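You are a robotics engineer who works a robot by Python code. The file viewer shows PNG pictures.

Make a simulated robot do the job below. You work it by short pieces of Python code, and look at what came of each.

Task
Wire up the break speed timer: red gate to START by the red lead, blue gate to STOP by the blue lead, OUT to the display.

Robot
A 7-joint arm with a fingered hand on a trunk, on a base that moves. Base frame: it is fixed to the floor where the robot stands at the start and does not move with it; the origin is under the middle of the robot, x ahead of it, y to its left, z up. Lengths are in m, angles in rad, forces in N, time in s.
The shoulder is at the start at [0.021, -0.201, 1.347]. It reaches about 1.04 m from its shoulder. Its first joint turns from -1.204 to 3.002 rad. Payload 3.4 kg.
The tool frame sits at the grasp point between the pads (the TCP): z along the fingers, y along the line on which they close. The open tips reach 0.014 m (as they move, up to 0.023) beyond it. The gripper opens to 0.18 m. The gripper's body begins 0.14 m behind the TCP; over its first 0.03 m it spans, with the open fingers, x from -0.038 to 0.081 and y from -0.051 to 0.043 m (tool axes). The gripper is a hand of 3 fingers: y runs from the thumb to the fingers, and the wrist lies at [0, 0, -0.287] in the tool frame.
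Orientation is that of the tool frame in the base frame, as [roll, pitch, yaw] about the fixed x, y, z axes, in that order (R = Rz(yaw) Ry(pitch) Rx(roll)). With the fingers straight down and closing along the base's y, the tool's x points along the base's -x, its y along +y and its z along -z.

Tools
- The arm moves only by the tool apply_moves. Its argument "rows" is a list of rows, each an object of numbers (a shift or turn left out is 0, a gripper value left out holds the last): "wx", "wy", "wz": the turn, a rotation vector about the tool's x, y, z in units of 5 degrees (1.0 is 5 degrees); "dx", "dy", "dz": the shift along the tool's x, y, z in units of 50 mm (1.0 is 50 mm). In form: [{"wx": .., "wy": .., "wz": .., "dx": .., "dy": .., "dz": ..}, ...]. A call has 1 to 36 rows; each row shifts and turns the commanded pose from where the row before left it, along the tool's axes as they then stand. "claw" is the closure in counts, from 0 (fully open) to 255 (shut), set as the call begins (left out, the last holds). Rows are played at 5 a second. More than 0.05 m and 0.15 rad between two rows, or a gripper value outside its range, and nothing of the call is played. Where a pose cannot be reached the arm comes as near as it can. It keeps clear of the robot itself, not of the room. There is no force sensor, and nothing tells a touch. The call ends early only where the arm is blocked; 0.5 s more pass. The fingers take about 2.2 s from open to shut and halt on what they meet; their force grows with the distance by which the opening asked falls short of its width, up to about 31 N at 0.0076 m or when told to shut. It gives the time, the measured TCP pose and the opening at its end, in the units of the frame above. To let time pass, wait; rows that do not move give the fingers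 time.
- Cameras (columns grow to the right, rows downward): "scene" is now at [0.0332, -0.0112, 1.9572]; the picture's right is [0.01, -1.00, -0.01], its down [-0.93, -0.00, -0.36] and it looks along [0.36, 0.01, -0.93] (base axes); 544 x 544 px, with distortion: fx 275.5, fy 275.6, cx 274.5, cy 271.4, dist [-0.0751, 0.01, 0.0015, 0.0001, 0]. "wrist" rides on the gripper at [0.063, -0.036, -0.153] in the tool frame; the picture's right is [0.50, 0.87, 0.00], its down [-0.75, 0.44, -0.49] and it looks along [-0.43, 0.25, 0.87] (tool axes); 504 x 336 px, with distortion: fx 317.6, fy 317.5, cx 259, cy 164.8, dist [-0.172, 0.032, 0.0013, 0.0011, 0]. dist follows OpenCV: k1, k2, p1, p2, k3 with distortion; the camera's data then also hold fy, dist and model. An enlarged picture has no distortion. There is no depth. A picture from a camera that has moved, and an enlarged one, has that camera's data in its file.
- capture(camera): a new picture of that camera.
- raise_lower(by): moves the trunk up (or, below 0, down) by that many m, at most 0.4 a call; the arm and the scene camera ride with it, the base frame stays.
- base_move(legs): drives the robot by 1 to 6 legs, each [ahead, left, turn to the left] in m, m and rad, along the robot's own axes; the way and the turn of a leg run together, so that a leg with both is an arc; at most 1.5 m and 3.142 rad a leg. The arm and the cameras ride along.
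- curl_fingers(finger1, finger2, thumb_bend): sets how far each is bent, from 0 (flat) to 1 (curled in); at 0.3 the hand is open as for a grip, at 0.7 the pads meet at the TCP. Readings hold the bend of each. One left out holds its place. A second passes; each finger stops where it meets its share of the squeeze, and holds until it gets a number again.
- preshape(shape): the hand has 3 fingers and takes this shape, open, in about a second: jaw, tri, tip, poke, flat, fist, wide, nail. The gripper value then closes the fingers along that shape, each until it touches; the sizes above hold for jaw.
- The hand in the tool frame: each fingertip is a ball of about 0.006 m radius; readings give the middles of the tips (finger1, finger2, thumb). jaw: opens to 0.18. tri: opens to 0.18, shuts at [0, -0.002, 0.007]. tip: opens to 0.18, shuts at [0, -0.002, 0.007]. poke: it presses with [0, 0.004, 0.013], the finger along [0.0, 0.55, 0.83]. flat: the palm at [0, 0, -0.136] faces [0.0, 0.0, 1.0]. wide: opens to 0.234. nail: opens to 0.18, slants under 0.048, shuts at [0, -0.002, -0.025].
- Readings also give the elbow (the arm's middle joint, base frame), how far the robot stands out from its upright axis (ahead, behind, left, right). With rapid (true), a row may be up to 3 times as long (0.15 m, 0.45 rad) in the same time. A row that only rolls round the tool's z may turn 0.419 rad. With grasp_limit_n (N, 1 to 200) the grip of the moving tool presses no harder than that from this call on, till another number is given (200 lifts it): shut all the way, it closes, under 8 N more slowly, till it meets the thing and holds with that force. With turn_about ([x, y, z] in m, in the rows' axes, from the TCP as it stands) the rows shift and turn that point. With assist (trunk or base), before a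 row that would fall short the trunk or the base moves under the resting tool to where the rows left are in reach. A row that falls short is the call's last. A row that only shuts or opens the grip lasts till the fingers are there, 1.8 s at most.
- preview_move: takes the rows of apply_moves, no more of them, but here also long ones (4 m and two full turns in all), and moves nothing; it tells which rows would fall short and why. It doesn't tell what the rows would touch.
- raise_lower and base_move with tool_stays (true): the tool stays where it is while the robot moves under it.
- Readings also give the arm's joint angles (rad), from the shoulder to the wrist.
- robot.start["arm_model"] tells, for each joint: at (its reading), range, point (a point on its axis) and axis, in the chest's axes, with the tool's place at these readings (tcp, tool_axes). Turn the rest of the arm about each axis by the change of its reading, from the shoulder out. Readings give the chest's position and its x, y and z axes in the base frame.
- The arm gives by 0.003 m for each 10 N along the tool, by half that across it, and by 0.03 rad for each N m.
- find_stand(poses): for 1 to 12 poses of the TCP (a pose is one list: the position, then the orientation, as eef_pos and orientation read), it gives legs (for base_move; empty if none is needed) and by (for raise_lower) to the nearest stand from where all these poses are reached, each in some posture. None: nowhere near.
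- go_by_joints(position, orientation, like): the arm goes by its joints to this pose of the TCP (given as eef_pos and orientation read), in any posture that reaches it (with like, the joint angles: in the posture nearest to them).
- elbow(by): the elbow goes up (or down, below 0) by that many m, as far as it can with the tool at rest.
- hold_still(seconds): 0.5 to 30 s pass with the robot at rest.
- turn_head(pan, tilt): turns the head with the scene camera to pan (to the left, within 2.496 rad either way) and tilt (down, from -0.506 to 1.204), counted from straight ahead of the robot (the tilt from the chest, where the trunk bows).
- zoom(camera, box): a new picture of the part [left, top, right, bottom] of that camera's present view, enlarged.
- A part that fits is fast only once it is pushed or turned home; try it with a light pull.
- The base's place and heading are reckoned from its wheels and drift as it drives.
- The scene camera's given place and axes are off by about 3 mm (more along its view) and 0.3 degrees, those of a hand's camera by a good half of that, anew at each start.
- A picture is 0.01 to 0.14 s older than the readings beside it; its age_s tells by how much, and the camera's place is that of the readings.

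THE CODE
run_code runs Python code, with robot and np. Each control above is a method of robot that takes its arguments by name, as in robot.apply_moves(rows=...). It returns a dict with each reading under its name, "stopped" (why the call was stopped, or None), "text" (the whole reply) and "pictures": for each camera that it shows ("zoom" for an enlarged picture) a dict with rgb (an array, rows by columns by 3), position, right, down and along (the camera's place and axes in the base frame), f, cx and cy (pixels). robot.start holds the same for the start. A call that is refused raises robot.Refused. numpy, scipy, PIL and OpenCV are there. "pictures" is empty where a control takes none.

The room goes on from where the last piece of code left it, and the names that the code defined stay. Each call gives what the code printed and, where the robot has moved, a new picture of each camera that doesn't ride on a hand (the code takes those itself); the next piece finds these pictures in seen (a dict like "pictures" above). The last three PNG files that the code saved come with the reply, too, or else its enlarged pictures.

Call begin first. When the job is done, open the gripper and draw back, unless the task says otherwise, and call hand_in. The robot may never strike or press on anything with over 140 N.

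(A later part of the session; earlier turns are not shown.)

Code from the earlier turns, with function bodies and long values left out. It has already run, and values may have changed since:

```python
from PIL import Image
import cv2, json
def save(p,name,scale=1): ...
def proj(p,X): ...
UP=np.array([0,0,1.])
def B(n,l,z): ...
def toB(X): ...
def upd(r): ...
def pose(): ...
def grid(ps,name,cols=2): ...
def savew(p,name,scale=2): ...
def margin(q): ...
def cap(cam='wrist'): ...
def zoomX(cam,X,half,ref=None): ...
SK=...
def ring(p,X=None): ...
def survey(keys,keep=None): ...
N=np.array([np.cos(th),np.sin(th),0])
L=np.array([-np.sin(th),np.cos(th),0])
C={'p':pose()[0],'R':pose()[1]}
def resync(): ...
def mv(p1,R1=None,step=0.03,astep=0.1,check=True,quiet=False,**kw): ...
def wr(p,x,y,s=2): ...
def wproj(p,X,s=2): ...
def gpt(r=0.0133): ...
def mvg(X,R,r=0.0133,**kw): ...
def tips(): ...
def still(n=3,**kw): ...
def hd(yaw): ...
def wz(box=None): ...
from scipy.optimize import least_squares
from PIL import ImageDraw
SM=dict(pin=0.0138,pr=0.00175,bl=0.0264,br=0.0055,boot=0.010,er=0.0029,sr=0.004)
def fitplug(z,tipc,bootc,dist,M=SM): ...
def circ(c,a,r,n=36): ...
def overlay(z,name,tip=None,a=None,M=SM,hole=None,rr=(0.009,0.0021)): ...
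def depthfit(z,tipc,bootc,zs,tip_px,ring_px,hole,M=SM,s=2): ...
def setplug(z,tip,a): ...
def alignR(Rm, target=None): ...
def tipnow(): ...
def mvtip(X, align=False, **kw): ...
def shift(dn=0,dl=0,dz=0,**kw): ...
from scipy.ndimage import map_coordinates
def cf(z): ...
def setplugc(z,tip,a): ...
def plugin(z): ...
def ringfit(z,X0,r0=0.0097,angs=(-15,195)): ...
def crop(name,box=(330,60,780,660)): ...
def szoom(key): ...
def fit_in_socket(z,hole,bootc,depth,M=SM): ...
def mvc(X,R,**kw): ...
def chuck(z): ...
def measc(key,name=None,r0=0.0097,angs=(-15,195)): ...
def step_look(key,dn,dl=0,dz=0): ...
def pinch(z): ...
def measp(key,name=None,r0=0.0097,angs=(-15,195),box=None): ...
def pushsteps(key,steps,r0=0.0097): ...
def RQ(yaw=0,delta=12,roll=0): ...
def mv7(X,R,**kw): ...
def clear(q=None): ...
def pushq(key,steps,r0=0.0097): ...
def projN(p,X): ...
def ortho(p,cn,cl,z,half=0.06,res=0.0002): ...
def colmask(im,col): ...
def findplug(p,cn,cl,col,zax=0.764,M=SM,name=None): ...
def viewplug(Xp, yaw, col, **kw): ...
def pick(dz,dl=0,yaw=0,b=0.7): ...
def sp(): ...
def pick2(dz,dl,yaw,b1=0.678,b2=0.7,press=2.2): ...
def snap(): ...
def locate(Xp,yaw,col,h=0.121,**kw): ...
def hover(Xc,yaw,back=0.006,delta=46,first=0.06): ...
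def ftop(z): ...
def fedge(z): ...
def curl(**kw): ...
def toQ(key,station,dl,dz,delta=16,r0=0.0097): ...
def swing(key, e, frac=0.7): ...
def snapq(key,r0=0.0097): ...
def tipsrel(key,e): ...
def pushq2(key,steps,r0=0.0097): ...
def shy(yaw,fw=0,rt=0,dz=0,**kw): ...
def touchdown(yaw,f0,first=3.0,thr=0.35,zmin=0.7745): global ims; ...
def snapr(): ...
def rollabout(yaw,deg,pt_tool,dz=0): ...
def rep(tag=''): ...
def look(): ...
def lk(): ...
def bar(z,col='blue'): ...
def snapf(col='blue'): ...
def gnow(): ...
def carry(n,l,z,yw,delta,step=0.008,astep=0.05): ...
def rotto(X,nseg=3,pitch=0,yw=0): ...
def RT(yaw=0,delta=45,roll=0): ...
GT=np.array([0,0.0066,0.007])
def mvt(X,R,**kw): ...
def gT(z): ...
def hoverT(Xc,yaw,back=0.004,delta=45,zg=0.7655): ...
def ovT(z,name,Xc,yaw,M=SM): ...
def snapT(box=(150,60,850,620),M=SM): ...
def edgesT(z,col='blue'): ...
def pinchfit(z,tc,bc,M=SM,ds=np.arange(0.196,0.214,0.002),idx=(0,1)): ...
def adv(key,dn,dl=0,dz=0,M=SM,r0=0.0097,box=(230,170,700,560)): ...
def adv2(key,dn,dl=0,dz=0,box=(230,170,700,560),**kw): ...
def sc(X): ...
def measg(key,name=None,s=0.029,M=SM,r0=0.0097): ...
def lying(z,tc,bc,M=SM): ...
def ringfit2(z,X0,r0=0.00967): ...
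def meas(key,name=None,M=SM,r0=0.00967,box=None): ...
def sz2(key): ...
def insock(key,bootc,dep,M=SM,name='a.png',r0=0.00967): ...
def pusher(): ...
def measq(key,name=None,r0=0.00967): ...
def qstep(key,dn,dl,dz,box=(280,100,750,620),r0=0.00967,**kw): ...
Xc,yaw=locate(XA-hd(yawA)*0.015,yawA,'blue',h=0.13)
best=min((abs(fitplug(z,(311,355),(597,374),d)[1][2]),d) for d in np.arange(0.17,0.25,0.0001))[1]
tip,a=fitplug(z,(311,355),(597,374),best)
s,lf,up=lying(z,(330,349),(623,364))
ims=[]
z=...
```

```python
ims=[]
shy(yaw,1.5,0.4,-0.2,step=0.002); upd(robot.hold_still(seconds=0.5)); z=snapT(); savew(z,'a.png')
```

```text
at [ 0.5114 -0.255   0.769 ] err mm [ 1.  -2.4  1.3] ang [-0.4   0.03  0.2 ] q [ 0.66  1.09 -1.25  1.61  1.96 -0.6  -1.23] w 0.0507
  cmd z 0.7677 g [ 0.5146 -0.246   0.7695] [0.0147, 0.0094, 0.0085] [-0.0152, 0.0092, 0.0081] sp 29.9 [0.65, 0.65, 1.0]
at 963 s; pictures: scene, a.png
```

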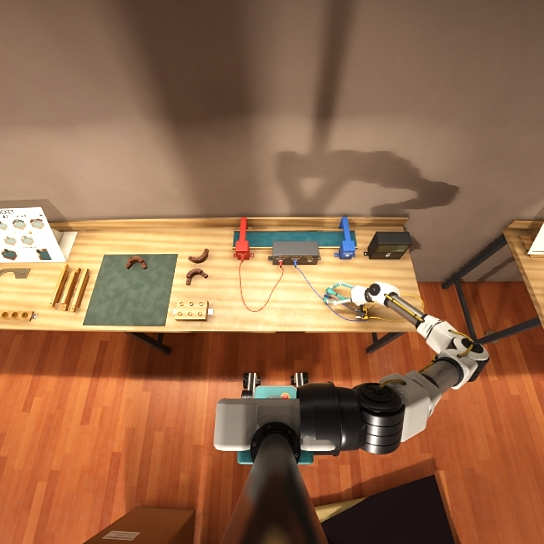

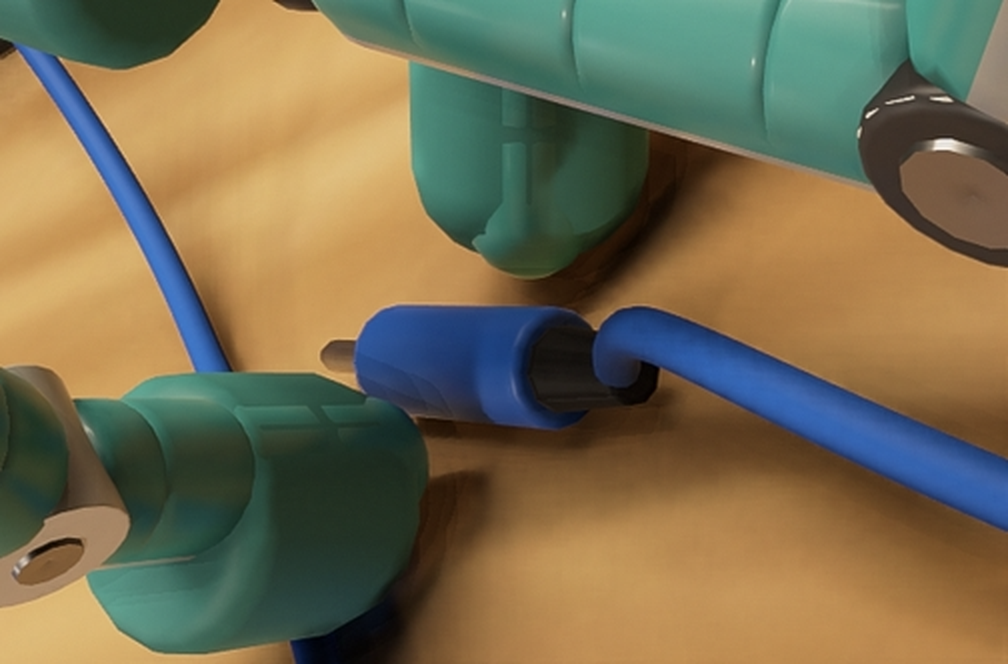

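```python
s,lf,up=lying(z,(336,356),(632,374))
ims=[]
for v in (0.662,0.672,0.692):
    curl(finger1=v,finger2=v); z=snapT()
grid(ims,'a.png',2)
```

```text
d 0.2027 yaw 68.5 s 29.6 axis - g: left,up 0.1 -3.4 axis z 0.7661
  cmd z 0.7677 g [ 0.5145 -0.246   0.7694] [0.0136, 0.0082, 0.0081] [-0.0138, 0.0073, 0.0083] sp 27.4 [0.66, 0.66, 1.0]
  cmd z 0.7677 g [ 0.5146 -0.246   0.7695] [0.0122, 0.0077, 0.0068] [-0.0119, 0.0075, 0.0079] sp 24.1 [0.67, 0.67, 1.0]
  cmd z 0.7677 g [ 0.5154 -0.2465  0.7708] [0.0093, 0.0049, 0.0086] [-0.0092, 0.0044, 0.008] sp 18.5 [0.68, 0.68, 1.0]
at 966 s; pictures: scene, a.png
```

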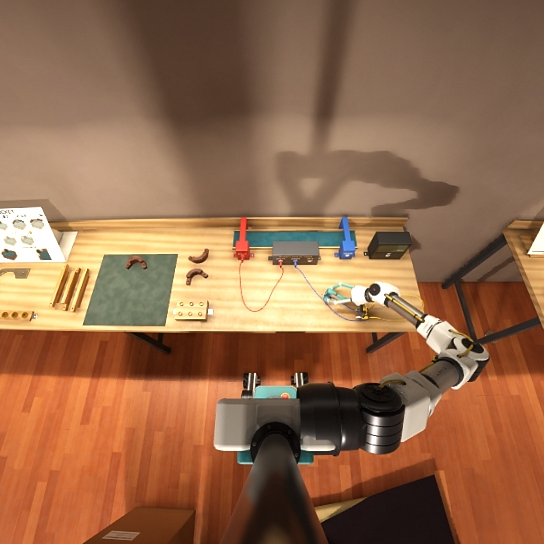

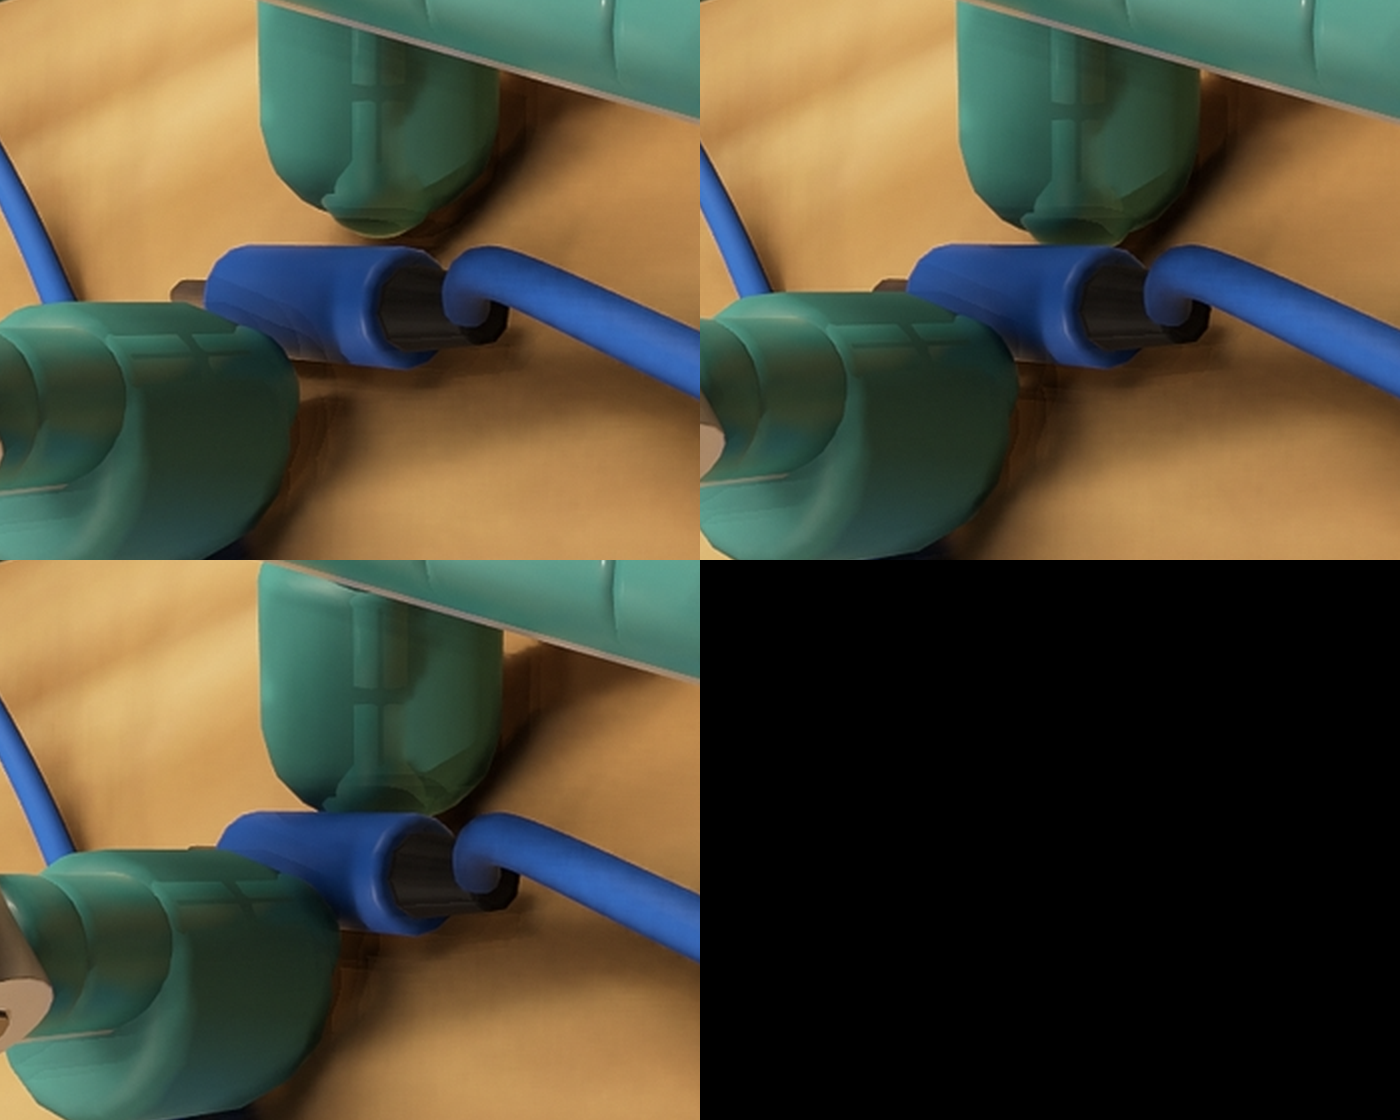

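```python
ims=[]
shift(0,0,4,step=0.001,grasp_limit_n=13); curl(finger1=0.692,finger2=0.692); z=snapT()
shift(0,0,8,step=0.002); z=snapT()
upd(robot.hold_still(seconds=1.5)); z=snapT()
grid(ims,'a.png',2)
```

```text
at [ 0.5102 -0.2552  0.7718] err mm [-0.2 -2.6  0.1] ang [-0.43 -0.02  0.32] q [ 0.66  1.1  -1.25  1.62  1.95 -0.6  -1.23] w 0.0533
  cmd z 0.7717 g [ 0.514  -0.2461  0.7736] [0.0098, 0.0062, 0.0079] [-0.01, 0.0058, 0.0074] sp 19.8 [0.68, 0.68, 1.0]
at [ 0.5111 -0.2541  0.7797] err mm [ 0.8 -1.5 -0. ] ang [-0.43 -0.02  0.32] q [ 0.67  1.11 -1.25  1.64  1.94 -0.6  -1.2 ] w 0.0517
  cmd z 0.7797 g [ 0.514  -0.2467  0.7811] [0.0098, 0.0062, 0.0079] [-0.01, 0.0058, 0.0074] sp 19.8 [0.68, 0.68, 1.0]
  cmd z 0.7797 g [ 0.5141 -0.2468  0.7813] [0.0098, 0.0062, 0.0079] [-0.01, 0.0058, 0.0074] sp 19.8 [0.68, 0.68, 1.0]
at 971 s; pictures: scene, a.png
```

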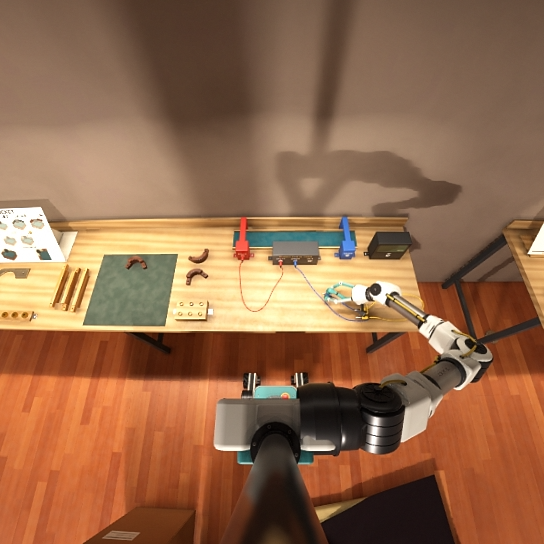

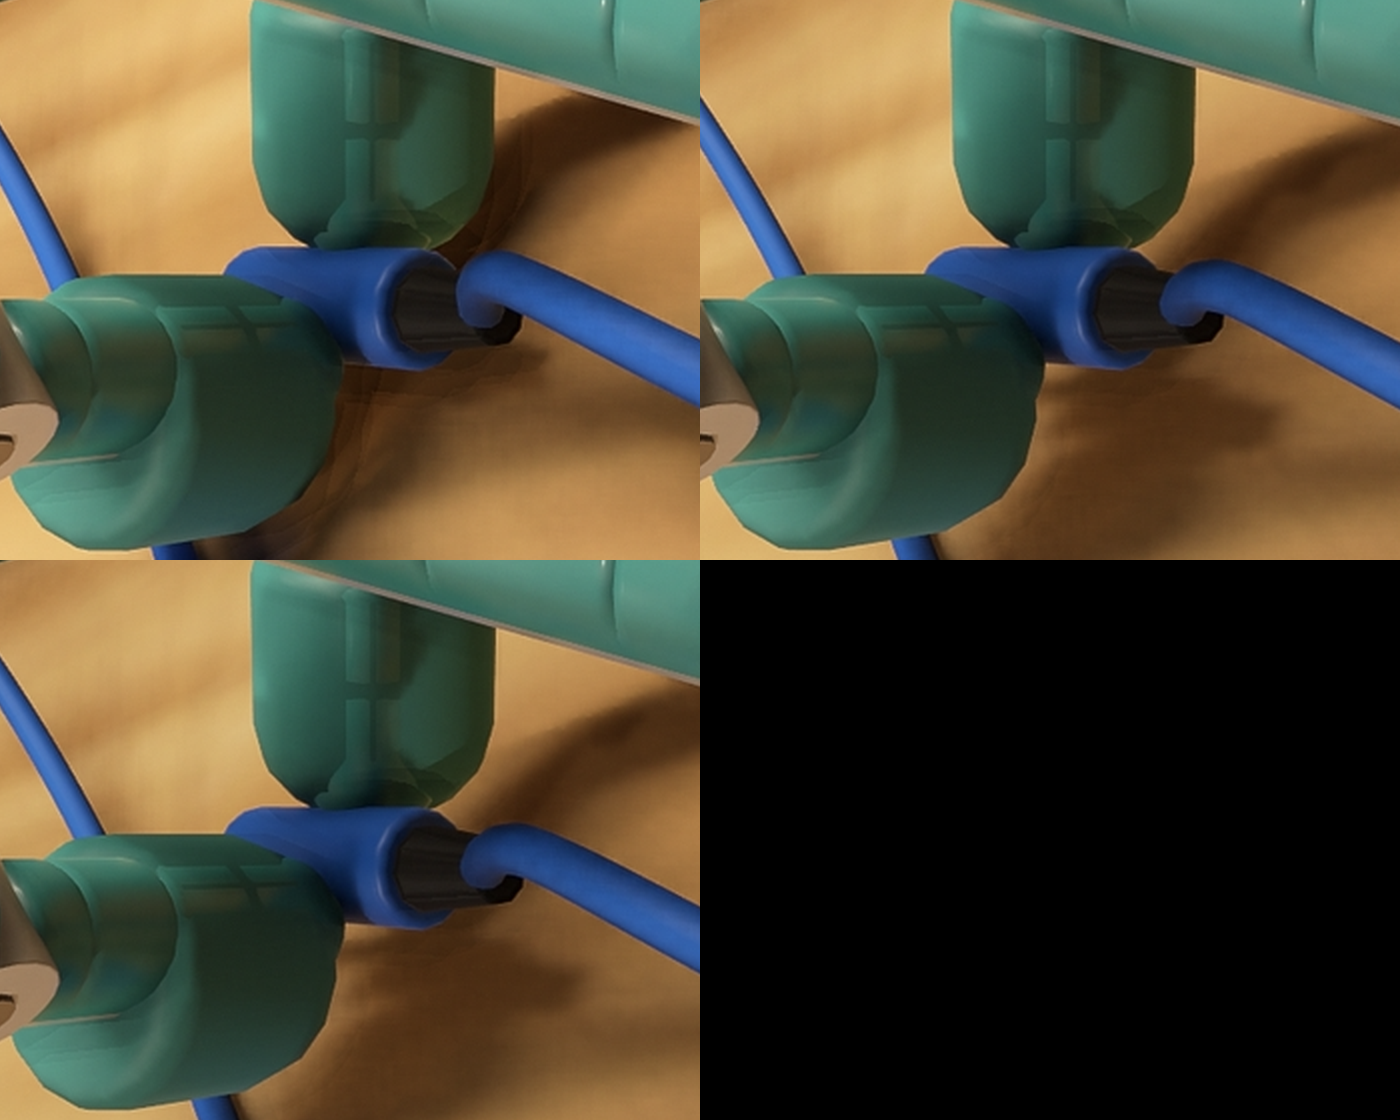

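```python
ims=[]
g0=C['p']+C['R']@GT
g1=B(0.60,-0.355,0.790)
for i,yw in enumerate((46,23,0)):
    t=(i+1)/3
    mvt(g0+(g1-g0)*t,RT(yw,45),step=0.008,astep=0.05); z=snapT(); print(clear())
grid(ims,'a.png',2)
zs=zoomX('scene',B(0.55,-0.36,0.76),60); save(zs,'c.png')
```

```text
at [ 0.5352 -0.2888  0.7845] err mm [-0.7 -1.2  1.2] ang [-0.32 -0.01  0.05] q [ 0.64  1.2  -1.4   1.79  1.21 -0.2  -0.23] w 0.0517
  cmd z 0.7833 g [ 0.5438 -0.2833  0.7867] [0.0098, 0.0062, 0.0079] [-0.01, 0.0058, 0.0074] sp 19.8 [0.68, 0.68, 1.0]
{'block': array([ 0.354, -0.376,  1.001]), 'ax6': array([ 0.59, -0.8 , -0.15]), 'wrist': array([ 0.393, -0.429,  0.991]), 'fore': array([ 0.207, -0.511,  1.137]), 'elbow': array([ 0.126, -0.547,  1.215])}
at [ 0.5629 -0.3213  0.7883] err mm [0.4 0.3 1.5] ang [-0.32 -0.27  0.02] q [ 0.07  1.02 -0.74  1.8   0.4  -0.42  0.53] w 0.0517
  cmd z 0.7868 g [ 0.5732 -0.3195  0.7905] [0.0098, 0.0062, 0.0079] [-0.01, 0.0058, 0.0074] sp 19.8 [0.68, 0.68, 1.0]
{'block': array([ 0.329, -0.351,  0.97 ]), 'ax6': array([ 0.66, -0.65,  0.37]), 'wrist': array([ 0.373, -0.394,  0.994]), 'fore': array([ 0.149, -0.48 ,  1.066]), 'elbow': array([ 0.058, -0.517,  1.131])}
at [ 0.5915 -0.3576  0.7922] err mm [ 1.1 -2.6  1.9] ang [-0.52 -0.18 -0.13] q [-0.    0.77 -0.53  1.76  0.08 -0.72  0.83] w 0.0517
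  cmd z 0.7903 g [ 0.6025 -0.3591  0.7929] [0.0074, 0.0056, 0.0079] [-0.01, 0.0058, 0.0074] sp 17.4 [0.68, 0.68, 1.0]
{'block': array([ 0.352, -0.305,  0.963]), 'ax6': array([ 0.52, -0.67,  0.53]), 'wrist': array([ 0.386, -0.349,  0.998]), 'fore': array([ 0.147, -0.422,  1.015]), 'elbow': array([ 0.046, -0.457,  1.065])}
at 979 s; pictures: scene, a.png, c.png
```

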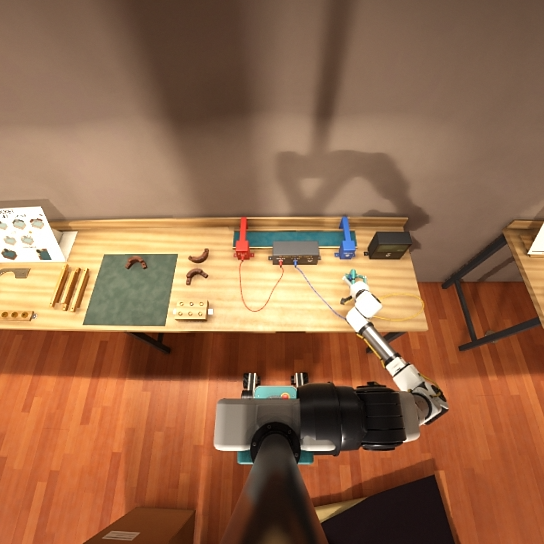

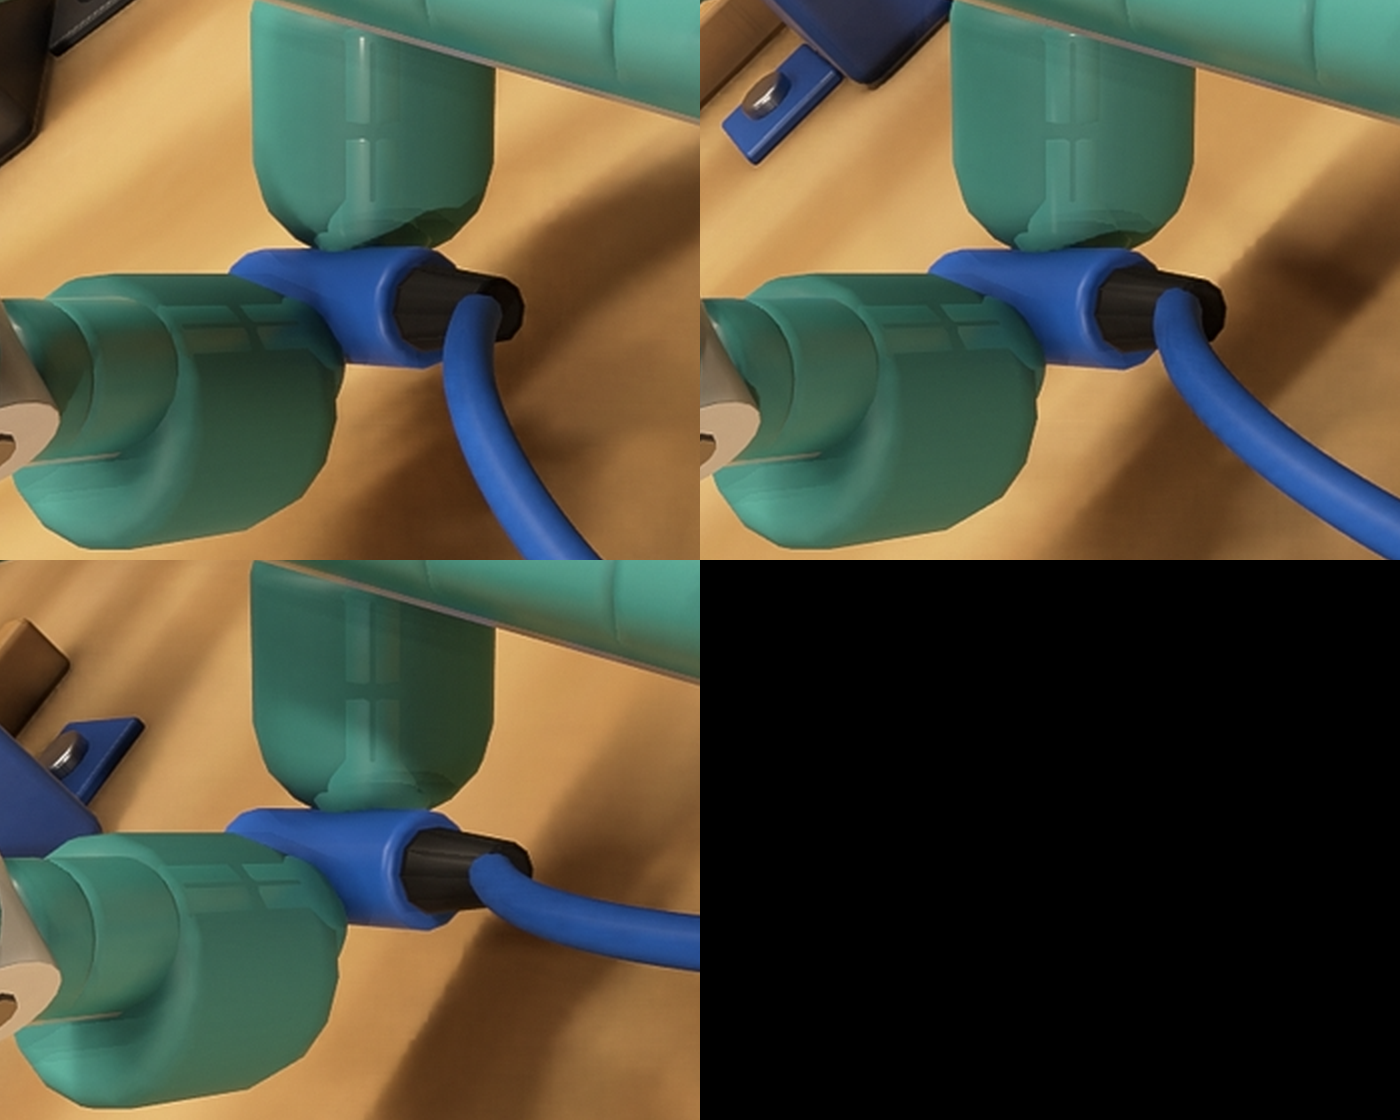

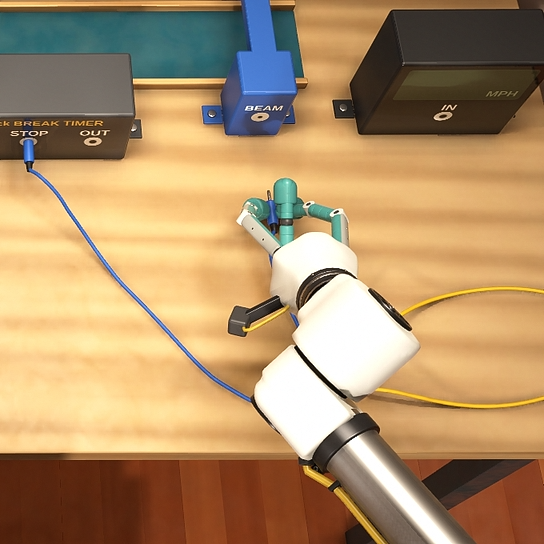

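```python
ims=[]
b=pose()[0]-C['p']
mvt(SK['blue']-N*0.052+UP*0.004-b,RT(0,45),step=0.006); upd(robot.hold_still(seconds=0.5))
z=snapT(); savew(z,'a.png'); X,rad,n=ringfit2(z,SK['blue']); print(toB(X),n)
zs=zoomX('scene',SK['blue']-N*0.035,22); save(zs,'c.png')
```

```text
at [ 0.6464 -0.3522  0.8098] err mm [0.4 0.2 0.2] ang [-0.46 -0.07 -0.07] q [ 0.17  0.74 -0.58  1.67  0.18 -0.77  0.76] w 0.0517
  cmd z 0.8096 g [ 0.6585 -0.3547  0.8112] [0.0074, 0.0056, 0.0079] [-0.01, 0.0058, 0.0074] sp 17.4 [0.68, 0.68, 1.0]
[ 0.7087 -0.355   0.8073] 0
at 983 s; pictures: scene, a.png, c.png
```

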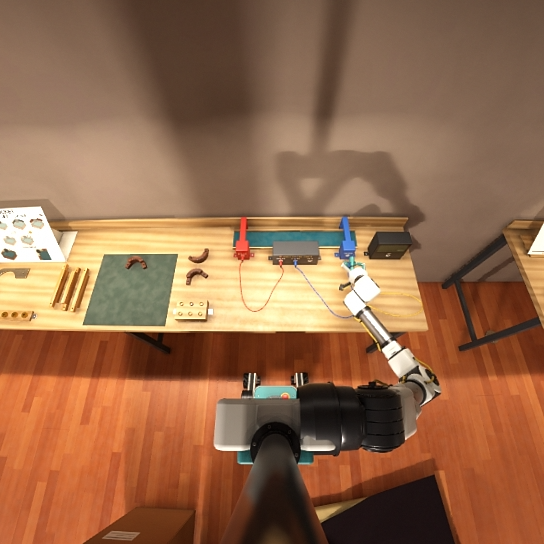

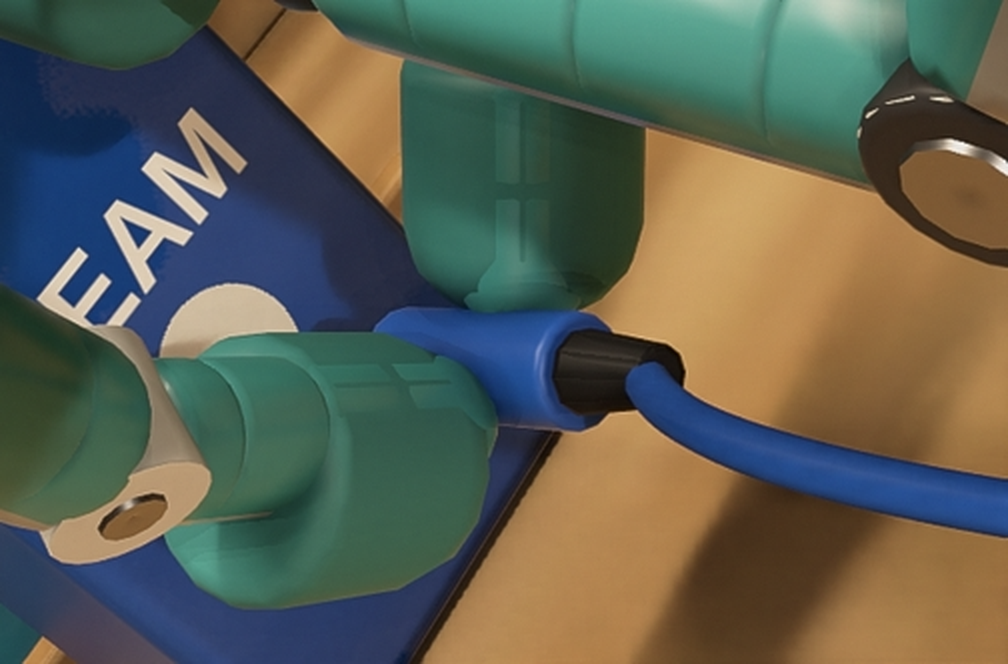

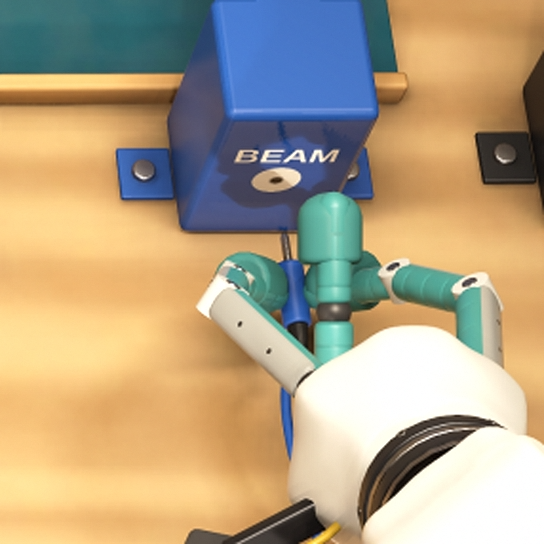

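```python
def ringfit2(z,X0,r0=0.00967):
    rgb=np.asarray(z['rgb']).astype(np.float32); onblue=np.linalg.norm(X0-SK['blue'])<0.02
    g=cv2.GaussianBlur(rgb[...,0] if onblue else rgb.min(2),(0,0),0.8)
    hs=cv2.cvtColor(np.asarray(z['rgb']).astype(np.uint8),cv2.COLOR_RGB2HSV).astype(int)
    if onblue: bad=((hs[...,0]>45)&(hs[...,0]<98)&(hs[...,1]>70)&(hs[...,2]>35)).astype(np.uint8)
    else: bad=(((hs[...,0]>32)&(hs[...,0]<135)&(hs[...,1]>70)&(hs[...,2]>45))|((hs[...,1]>175)&(hs[...,2]>70))).astype(np.uint8)
    bad=cv2.dilate(bad,np.ones((5,5),np.uint8))
    X=X0.copy()
    for it,wd in enumerate((0.004,0.0015,0.001)):
        pts=[]
        for t in np.radians(np.linspace(0,360,90,endpoint=False)):
            dv=np.cos(t)*L+np.sin(t)*UP; rs=np.linspace(r0-wd,r0+wd,61)
            uv=np.array([proj(z,X+dv*s) for s in rs])
            if uv.min()<1 or uv[:,0].max()>g.shape[1]-2 or uv[:,1].max()>g.shape[0]-2: continue
            v=map_coordinates(g,[uv[:,1],uv[:,0]],order=1); dg=-np.gradient(v); i=int(np.argmax(dg))
            if i<3 or i>57 or dg[i]<1.0*wd/0.003: continue
            if bad[int(round(uv[i,1])),int(round(uv[i,0]))]: continue
            w=np.maximum(dg[i-3:i+4],0); s=(rs[i-3:i+4]*w).sum()/w.sum()
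            pts.append([(X-X0+dv*s)@L,(X-X0+dv*s)@UP])
        pts=np.array(pts)*1000
        if len(pts)<5: return X0,r0,0
        f=least_squares(lambda c:np.hypot(pts[:,0]-c[0],pts[:,1]-c[1])-r0*1000,[(X-X0)@L*1000,(X-X0)@UP*1000],loss='cauchy',f_scale=0.3 if it==0 else 0.1)
        X=X0+(f.x[0]*L+f.x[1]*UP)/1000
    return X,r0,int((np.abs(f.fun)<0.15).sum())
H,rad,n=ringfit2(z,SK['blue']); print(toB(H),n)
tc,bc=(354,358),(657,372)
pinchfit(z,tc,bc,ds=np.arange(0.198,0.208,0.001))
tip,a=fitplug(z,tc,bc,0.2025); overlay(z,'a.png',tip,a,hole=H)
u0,v0=proj(zs,SK['blue'])
im=Image.fromarray(zs['rgb']).crop((230,160,350,360)).resize((720,1200),Image.LANCZOS); im.save('c.png'); print(u0,v0,proj(zs,H))
```

```text
[ 0.7087 -0.3534  0.8071] 36
0.198 tip [ 0.6831 -0.3542  0.8086] yaw,pitch [-0.6 -0.4] s 24.8 axis-pinch left,up 2.1 -1.3
0.199 tip [ 0.6839 -0.3545  0.8082] yaw,pitch [-0.5 -0.2] s 25.7 axis-pinch left,up 1.7 -1.8
0.2 tip [ 0.6848 -0.3548  0.8078] yaw,pitch [-0.3  0. ] s 26.5 axis-pinch left,up 1.3 -2.3
0.201 tip [ 0.6856 -0.3551  0.8074] yaw,pitch [-0.2  0.2] s 27.3 axis-pinch left,up 0.9 -2.9
0.202 tip [ 0.6865 -0.3554  0.8069] yaw,pitch [-0.   0.4] s 28.2 axis-pinch left,up 0.5 -3.4
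0.203 tip [ 0.6873 -0.3558  0.8065] yaw,pitch [0.1 0.6] s 29.0 axis-pinch left,up 0.2 -3.9
0.204 tip [ 0.6882 -0.3561  0.8061] yaw,pitch [0.3 0.8] s 29.8 axis-pinch left,up -0.2 -4.4
0.205 tip [ 0.689  -0.3564  0.8057] yaw,pitch [0.4 1. ] s 30.7 axis-pinch left,up -0.6 -5.0
0.206 tip [ 0.6899 -0.3567  0.8053] yaw,pitch [0.6 1.2] s 31.5 axis-pinch left,up -1.0 -5.5
0.207 tip [ 0.6907 -0.357   0.8048] yaw,pitch [0.7 1.4] s 32.3 axis-pinch left,up -1.5 -6.1
262.6017853274891 191.03268238014127 [258.6225 191.1814]
at 983 s; pictures: a.png, c.png
```

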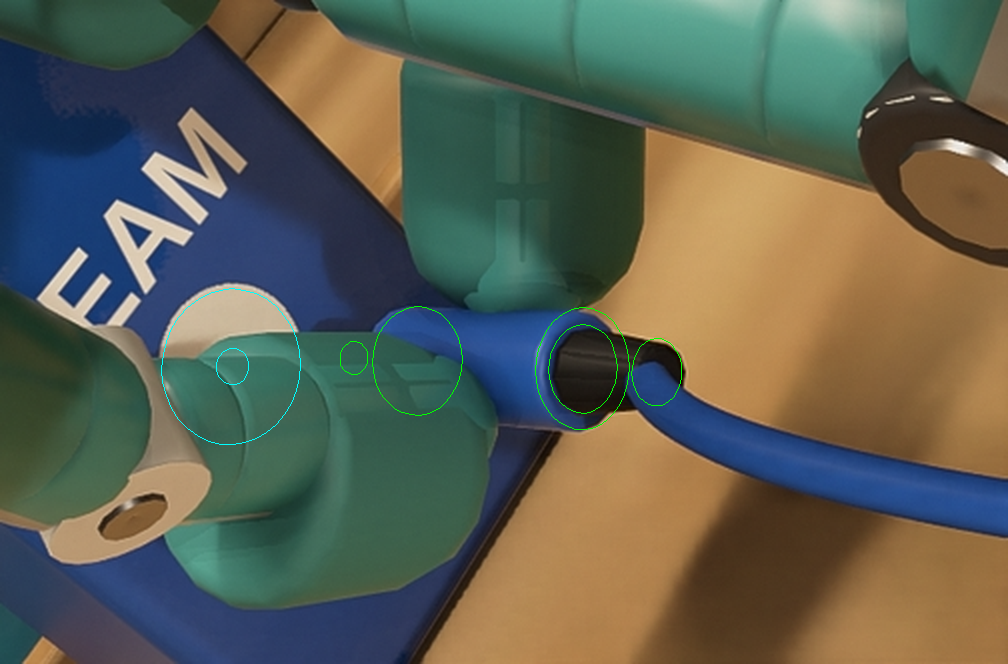

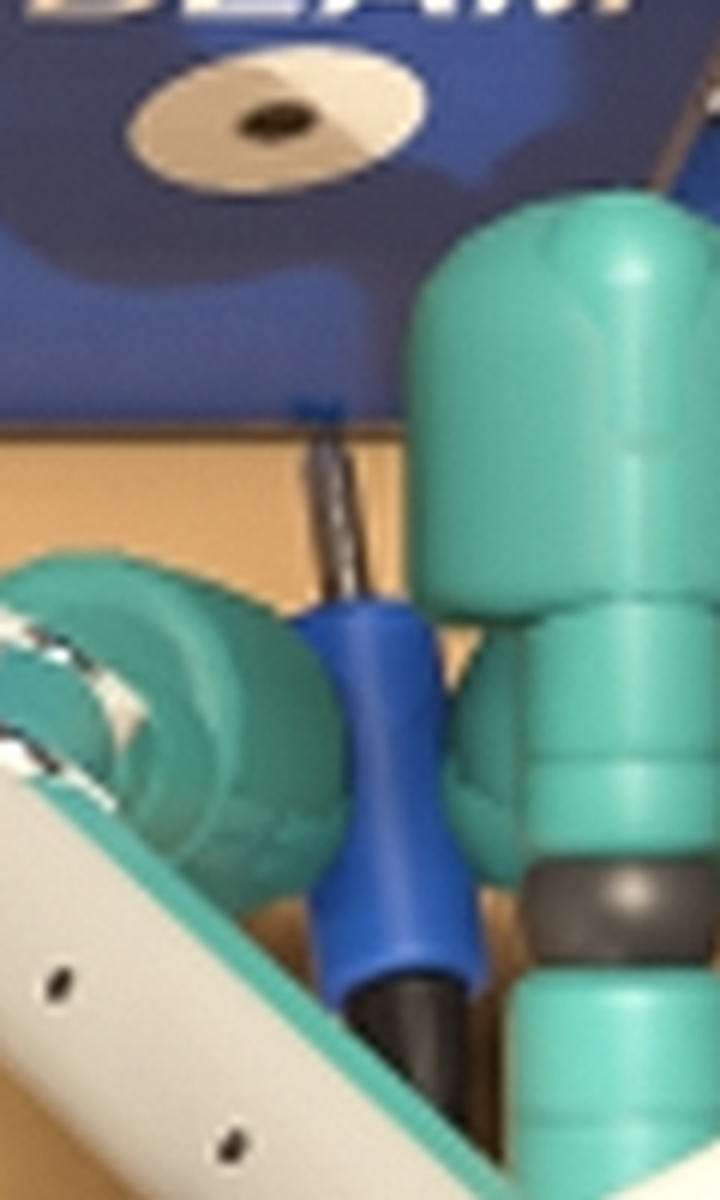

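```python
tc,bc=(353,360),(657,372)
off=np.array([276.3,180.0])-np.array(proj(zs,H))
for d in np.arange(0.199,0.208,0.001):
    tip,a=fitplug(z,tc,bc,d)
    f=lambda s:((np.array(proj(zs,tip-a*s))+off-[230,160])*6).round(0)
    print(round(d,3),f(0.00175),f(0.0138),f(0.0402),(toB(H-tip)*1000).round(1))
```

```text
0.199 [342. 460.] [364. 621.] [412. 976.] [24.7  0.9 -1. ]
0.2 [344. 452.] [366. 613.] [415. 969.] [23.8  1.2 -0.6]
0.201 [346. 444.] [368. 605.] [418. 961.] [23.   1.5 -0.1]
0.202 [348. 436.] [370. 597.] [421. 954.] [22.2  1.8  0.3]
0.203 [349. 428.] [372. 589.] [423. 946.] [21.3  2.1  0.7]
0.204 [351. 420.] [374. 581.] [426. 939.] [20.5  2.4  1.1]
0.205 [353. 412.] [377. 573.] [429. 931.] [19.6  2.8  1.5]
0.206 [355. 404.] [379. 565.] [432. 924.] [18.8  3.1  2. ]
0.207 [356. 396.] [381. 557.] [435. 916.] [17.9  3.4  2.4]
at 983 s; pictures: none, as the robot has not moved
```

```python
def scene_overlay(zs,H,ringpx,tip,a,M=SM,name='c.png',box=None,k=6):
    off=np.array(ringpx)-np.array(proj(zs,H))
    if box is None: box=(int(ringpx[0])-46,int(ringpx[1])-20,int(ringpx[0])+74,int(ringpx[1])+160)
    im=Image.fromarray(zs['rgb']).crop(box).resize(((box[2]-box[0])*k,(box[3]-box[1])*k),Image.LANCZOS); d=ImageDraw.Draw(im)
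    f=lambda x:tuple((np.array(proj(zs,x))+off-box[:2])*k)
    for s,r in ((M['pr'],M['pr']),(M['pin'],M['br']),(M['pin']+M['bl'],M['br']),(M['pin']+M['bl']+M['boot'],M['er'])):
        d.line([f(x) for x in circ(tip-a*s,a,r)],fill=(0,255,0),width=1)
    d.line([f(x) for x in circ(H,N,0.00967)],fill=(255,0,0),width=1)
    return np.asarray(im)
tip,a=fitplug(z,tc,bc,0.203)
o=[]
for dn in (0.002,0.004,0.006):
    Hh,_,n=ringfit2(z,SK['blue']+N*dn+B(0,0.0016-0.36*dn,-0.5*dn)); print(dn,toB(Hh),n,(toB(Hh-tip)*1000).round(1))
    o.append(scene_overlay(zs,Hh,(276.25,179.9),tip,a,k=5))
grid(o,'c.png',3)
```

```text
0.002 [ 0.7107 -0.3541  0.8064] 35 [23.3  1.4 -0.1]
0.004 [ 0.7127 -0.3548  0.8055] 35 [25.3  0.7 -0.9]
0.006 [ 0.7147 -0.3556  0.8047] 36 [27.3 -0.  -1.7]
at 983 s; pictures: c.png
```

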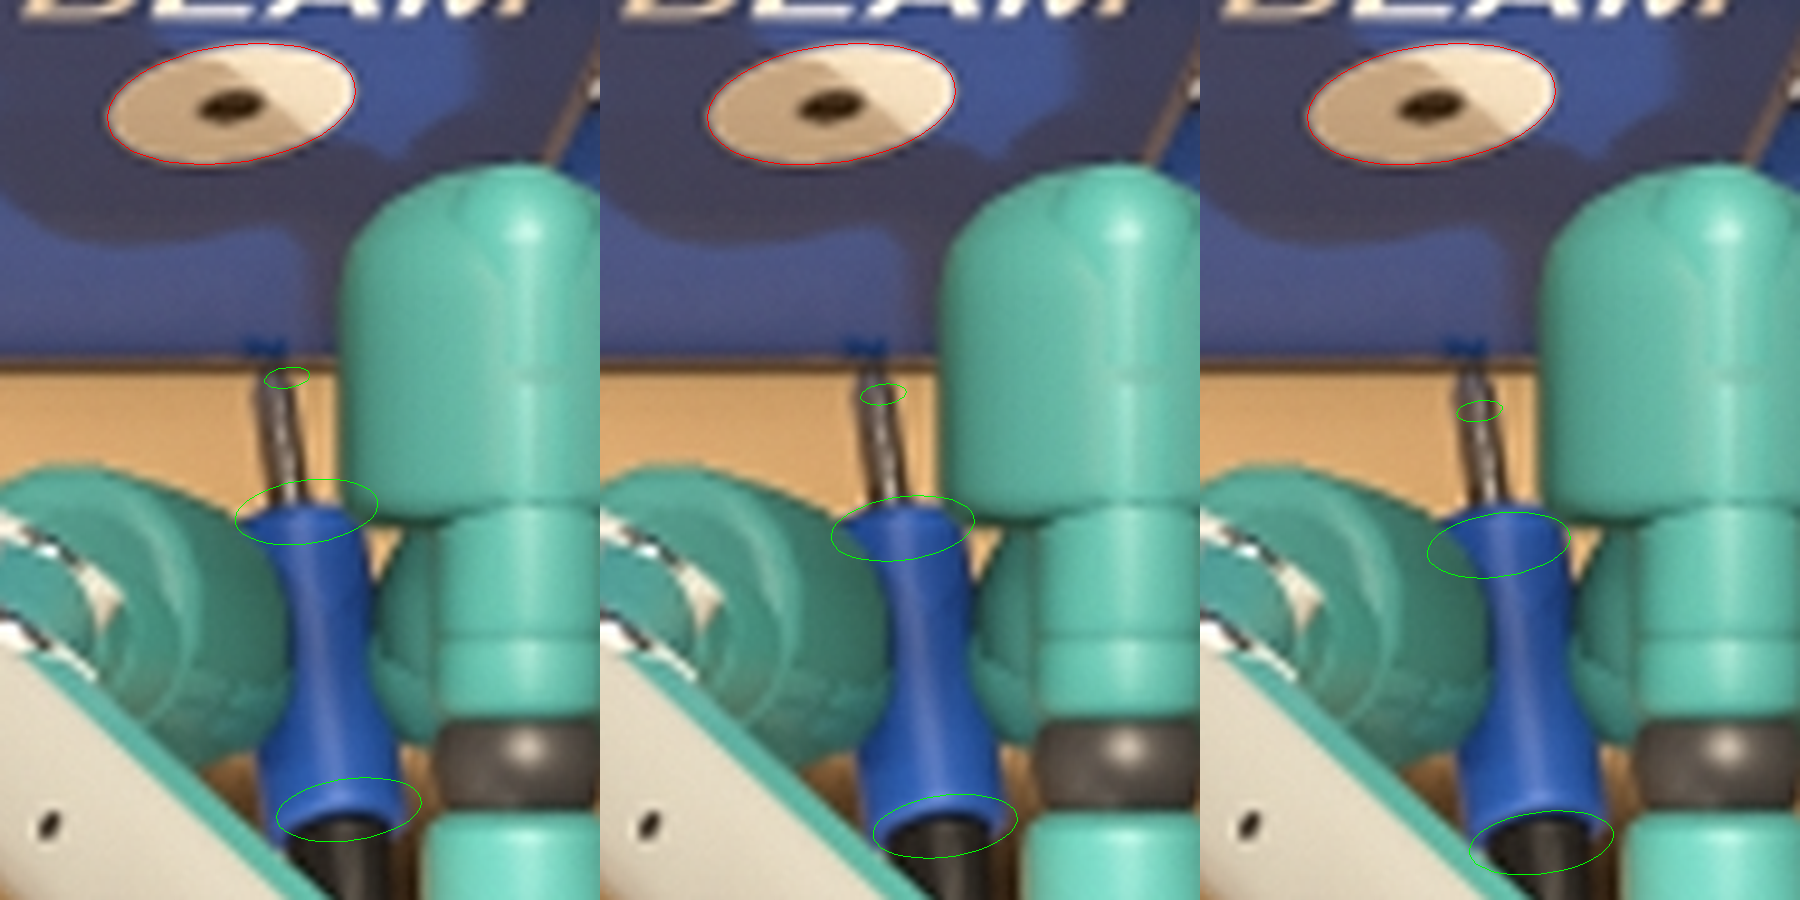

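```python
SK['blue']=B(0.7135,-0.355,0.8052)
setplugc(z,tip,a)
def scchk(key,z,M=SM,k=5):
    zs=zoomX('scene',SK[key]-N*0.035,22); u,v=proj(zs,SK[key])
    g=zs['rgb'][...,0].astype(float)
    # ring centre from bright blob
    u0,v0=int(u+SCO[0]),int(v+SCO[1])
    best=None
    gb=cv2.GaussianBlur(g.astype(np.float32),(0,0),0.8)
    ci=np.array([proj(zs,x) for x in circ(SK[key],N,0.0088)])-[u,v]; co=np.array([proj(zs,x) for x in circ(SK[key],N,0.0106)])-[u,v]
    up=ci[:,1]<4
    for du in np.arange(-12,12,0.25):
        for dv in np.arange(-10,10,0.25):
            c=np.array([u0+du,v0+dv]); a_=map_coordinates(gb,(ci[up]+c)[:,::-1].T,order=1)-map_coordinates(gb,(co[up]+c)[:,::-1].T,order=1)
            s=np.clip(a_,-60,60).mean()
            if best is None or s>best[0]: best=(s,c)
    c=best[1]+0.5
    tip,a=plugin(z)
    return scene_overlay(zs,z['H'],c,tip,a,M,k=k)
SCO=np.array([276.25,179.9])-np.array(proj(zs,SK['blue'])); print(SCO)
ims=[]
e,z=meas('blue')
e=adv('blue',e[0]-12,e[1]-0.3,e[2]); e=adv('blue',e[0]-6,e[1]-0.3,e[2])
e,z=meas('blue','a.png'); grid([scchk('blue',z)],'c.png',1)
```

```text
tip [ 0.6874 -0.3555  0.8065] yaw,pitch [0.43 0.59] tool [-0.0033  0.0263  0.0315] [0.0086 0.7136 0.7005]
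[16.1582 -3.273 ]
hole - tip (n,l,z) mm [26.12  0.39 -1.24] 36 plug yaw,pitch [0.43 0.59] [[0.0074, 0.0056, 0.0079], [-0.01, 0.0058, 0.0074]]
hole - tip (n,l,z) mm [13.22  0.34 -0.8 ] 33 plug yaw,pitch [0.42 0.58] [[0.0074, 0.0056, 0.0079], [-0.01, 0.0058, 0.0074]]
    lag [ 1.1 -1.3  1.1]
hole - tip (n,l,z) mm [ 5.6   0.09 -0.  ] 34 plug yaw,pitch [0.33 0.52] [[0.0074, 0.0056, 0.0079], [-0.01, 0.0058, 0.0074]]
    lag [ 0.9 -2.2  1.4]
hole - tip (n,l,z) mm [5.6  0.07 0.03] 34 plug yaw,pitch [0.33 0.52] [[0.0074, 0.0056, 0.0079], [-0.01, 0.0058, 0.0074]]
at 985 s; pictures: scene, a.png, c.png
```

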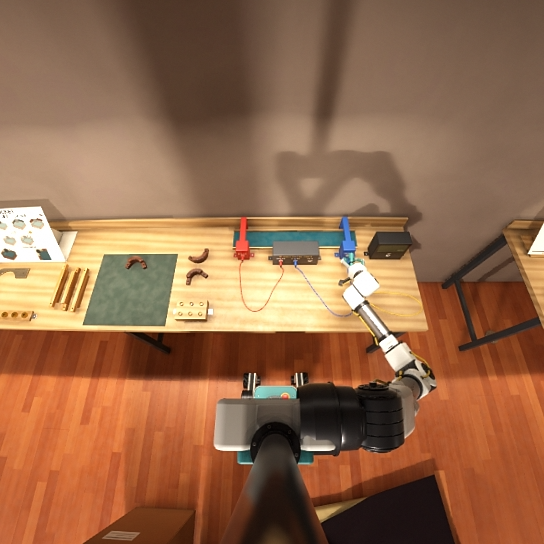

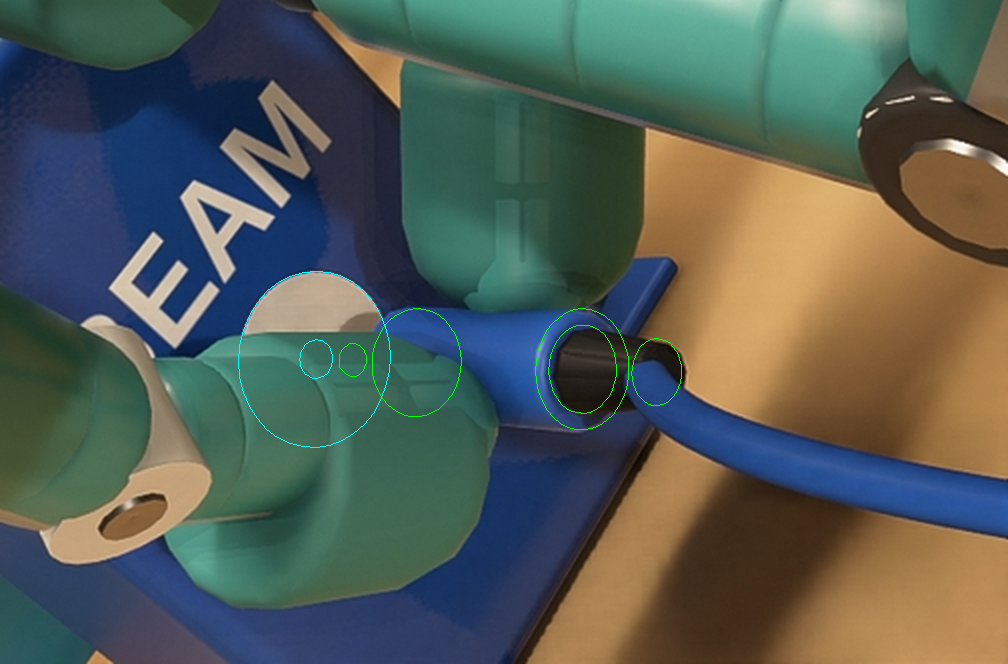

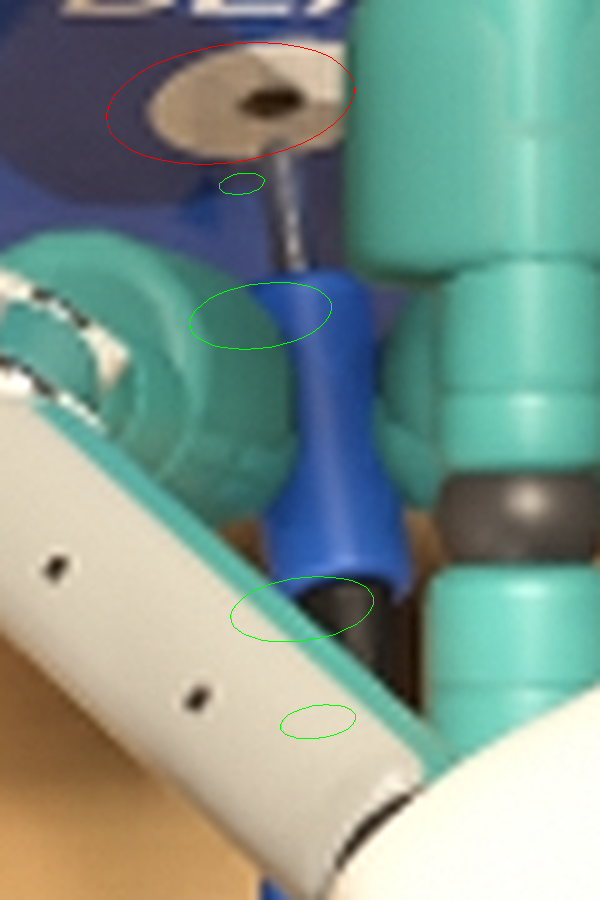

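```python
def sz3(key,k=4):
    zs=zoomX('scene',SK[key]-N*0.03,22); u,v=np.array(proj(zs,SK[key]))+SCO; u=int(u); v=int(v)
    return np.asarray(Image.fromarray(zs['rgb']).crop((u-45,v-25,u+67,v+125)).resize((112*k,150*k),Image.LANCZOS))
ims=[]; o=[]
e=adv('blue',2.5,e[1],e[2]); o.append(sz3('blue'))
e=adv('blue',2,np.clip(e[1],-.5,.5),np.clip(e[2],-.5,.5)); o.append(sz3('blue'))
e=adv('blue',2,np.clip(e[1],-.5,.5),np.clip(e[2],-.5,.5)); o.append(sz3('blue'))
grid(ims,'a.png',3); grid(o,'b.png',3)
```

```text
hole - tip (n,l,z) mm [ 4.82 -0.56  0.16] 34 plug yaw,pitch [0.5  0.62] [[0.0074, 0.0056, 0.0079], [-0.01, 0.0058, 0.0074]]
    lag [ 1.2 -1.3  2. ]
hole - tip (n,l,z) mm [0.4  1.43 0.63] 30 plug yaw,pitch [0.46 0.62] [[0.0074, 0.0056, 0.0079], [-0.01, 0.0058, 0.0074]]
    lag [ 0.4 -2.6  0.9]
hole - tip (n,l,z) mm [-1.1   0.44 -0.57] 29 plug yaw,pitch [0.47 0.64] [[0.0074, 0.0056, 0.0079], [-0.01, 0.0058, 0.0074]]
    lag [ 0.4 -0.7  2.6]
at 988 s; pictures: scene, a.png, b.png
```

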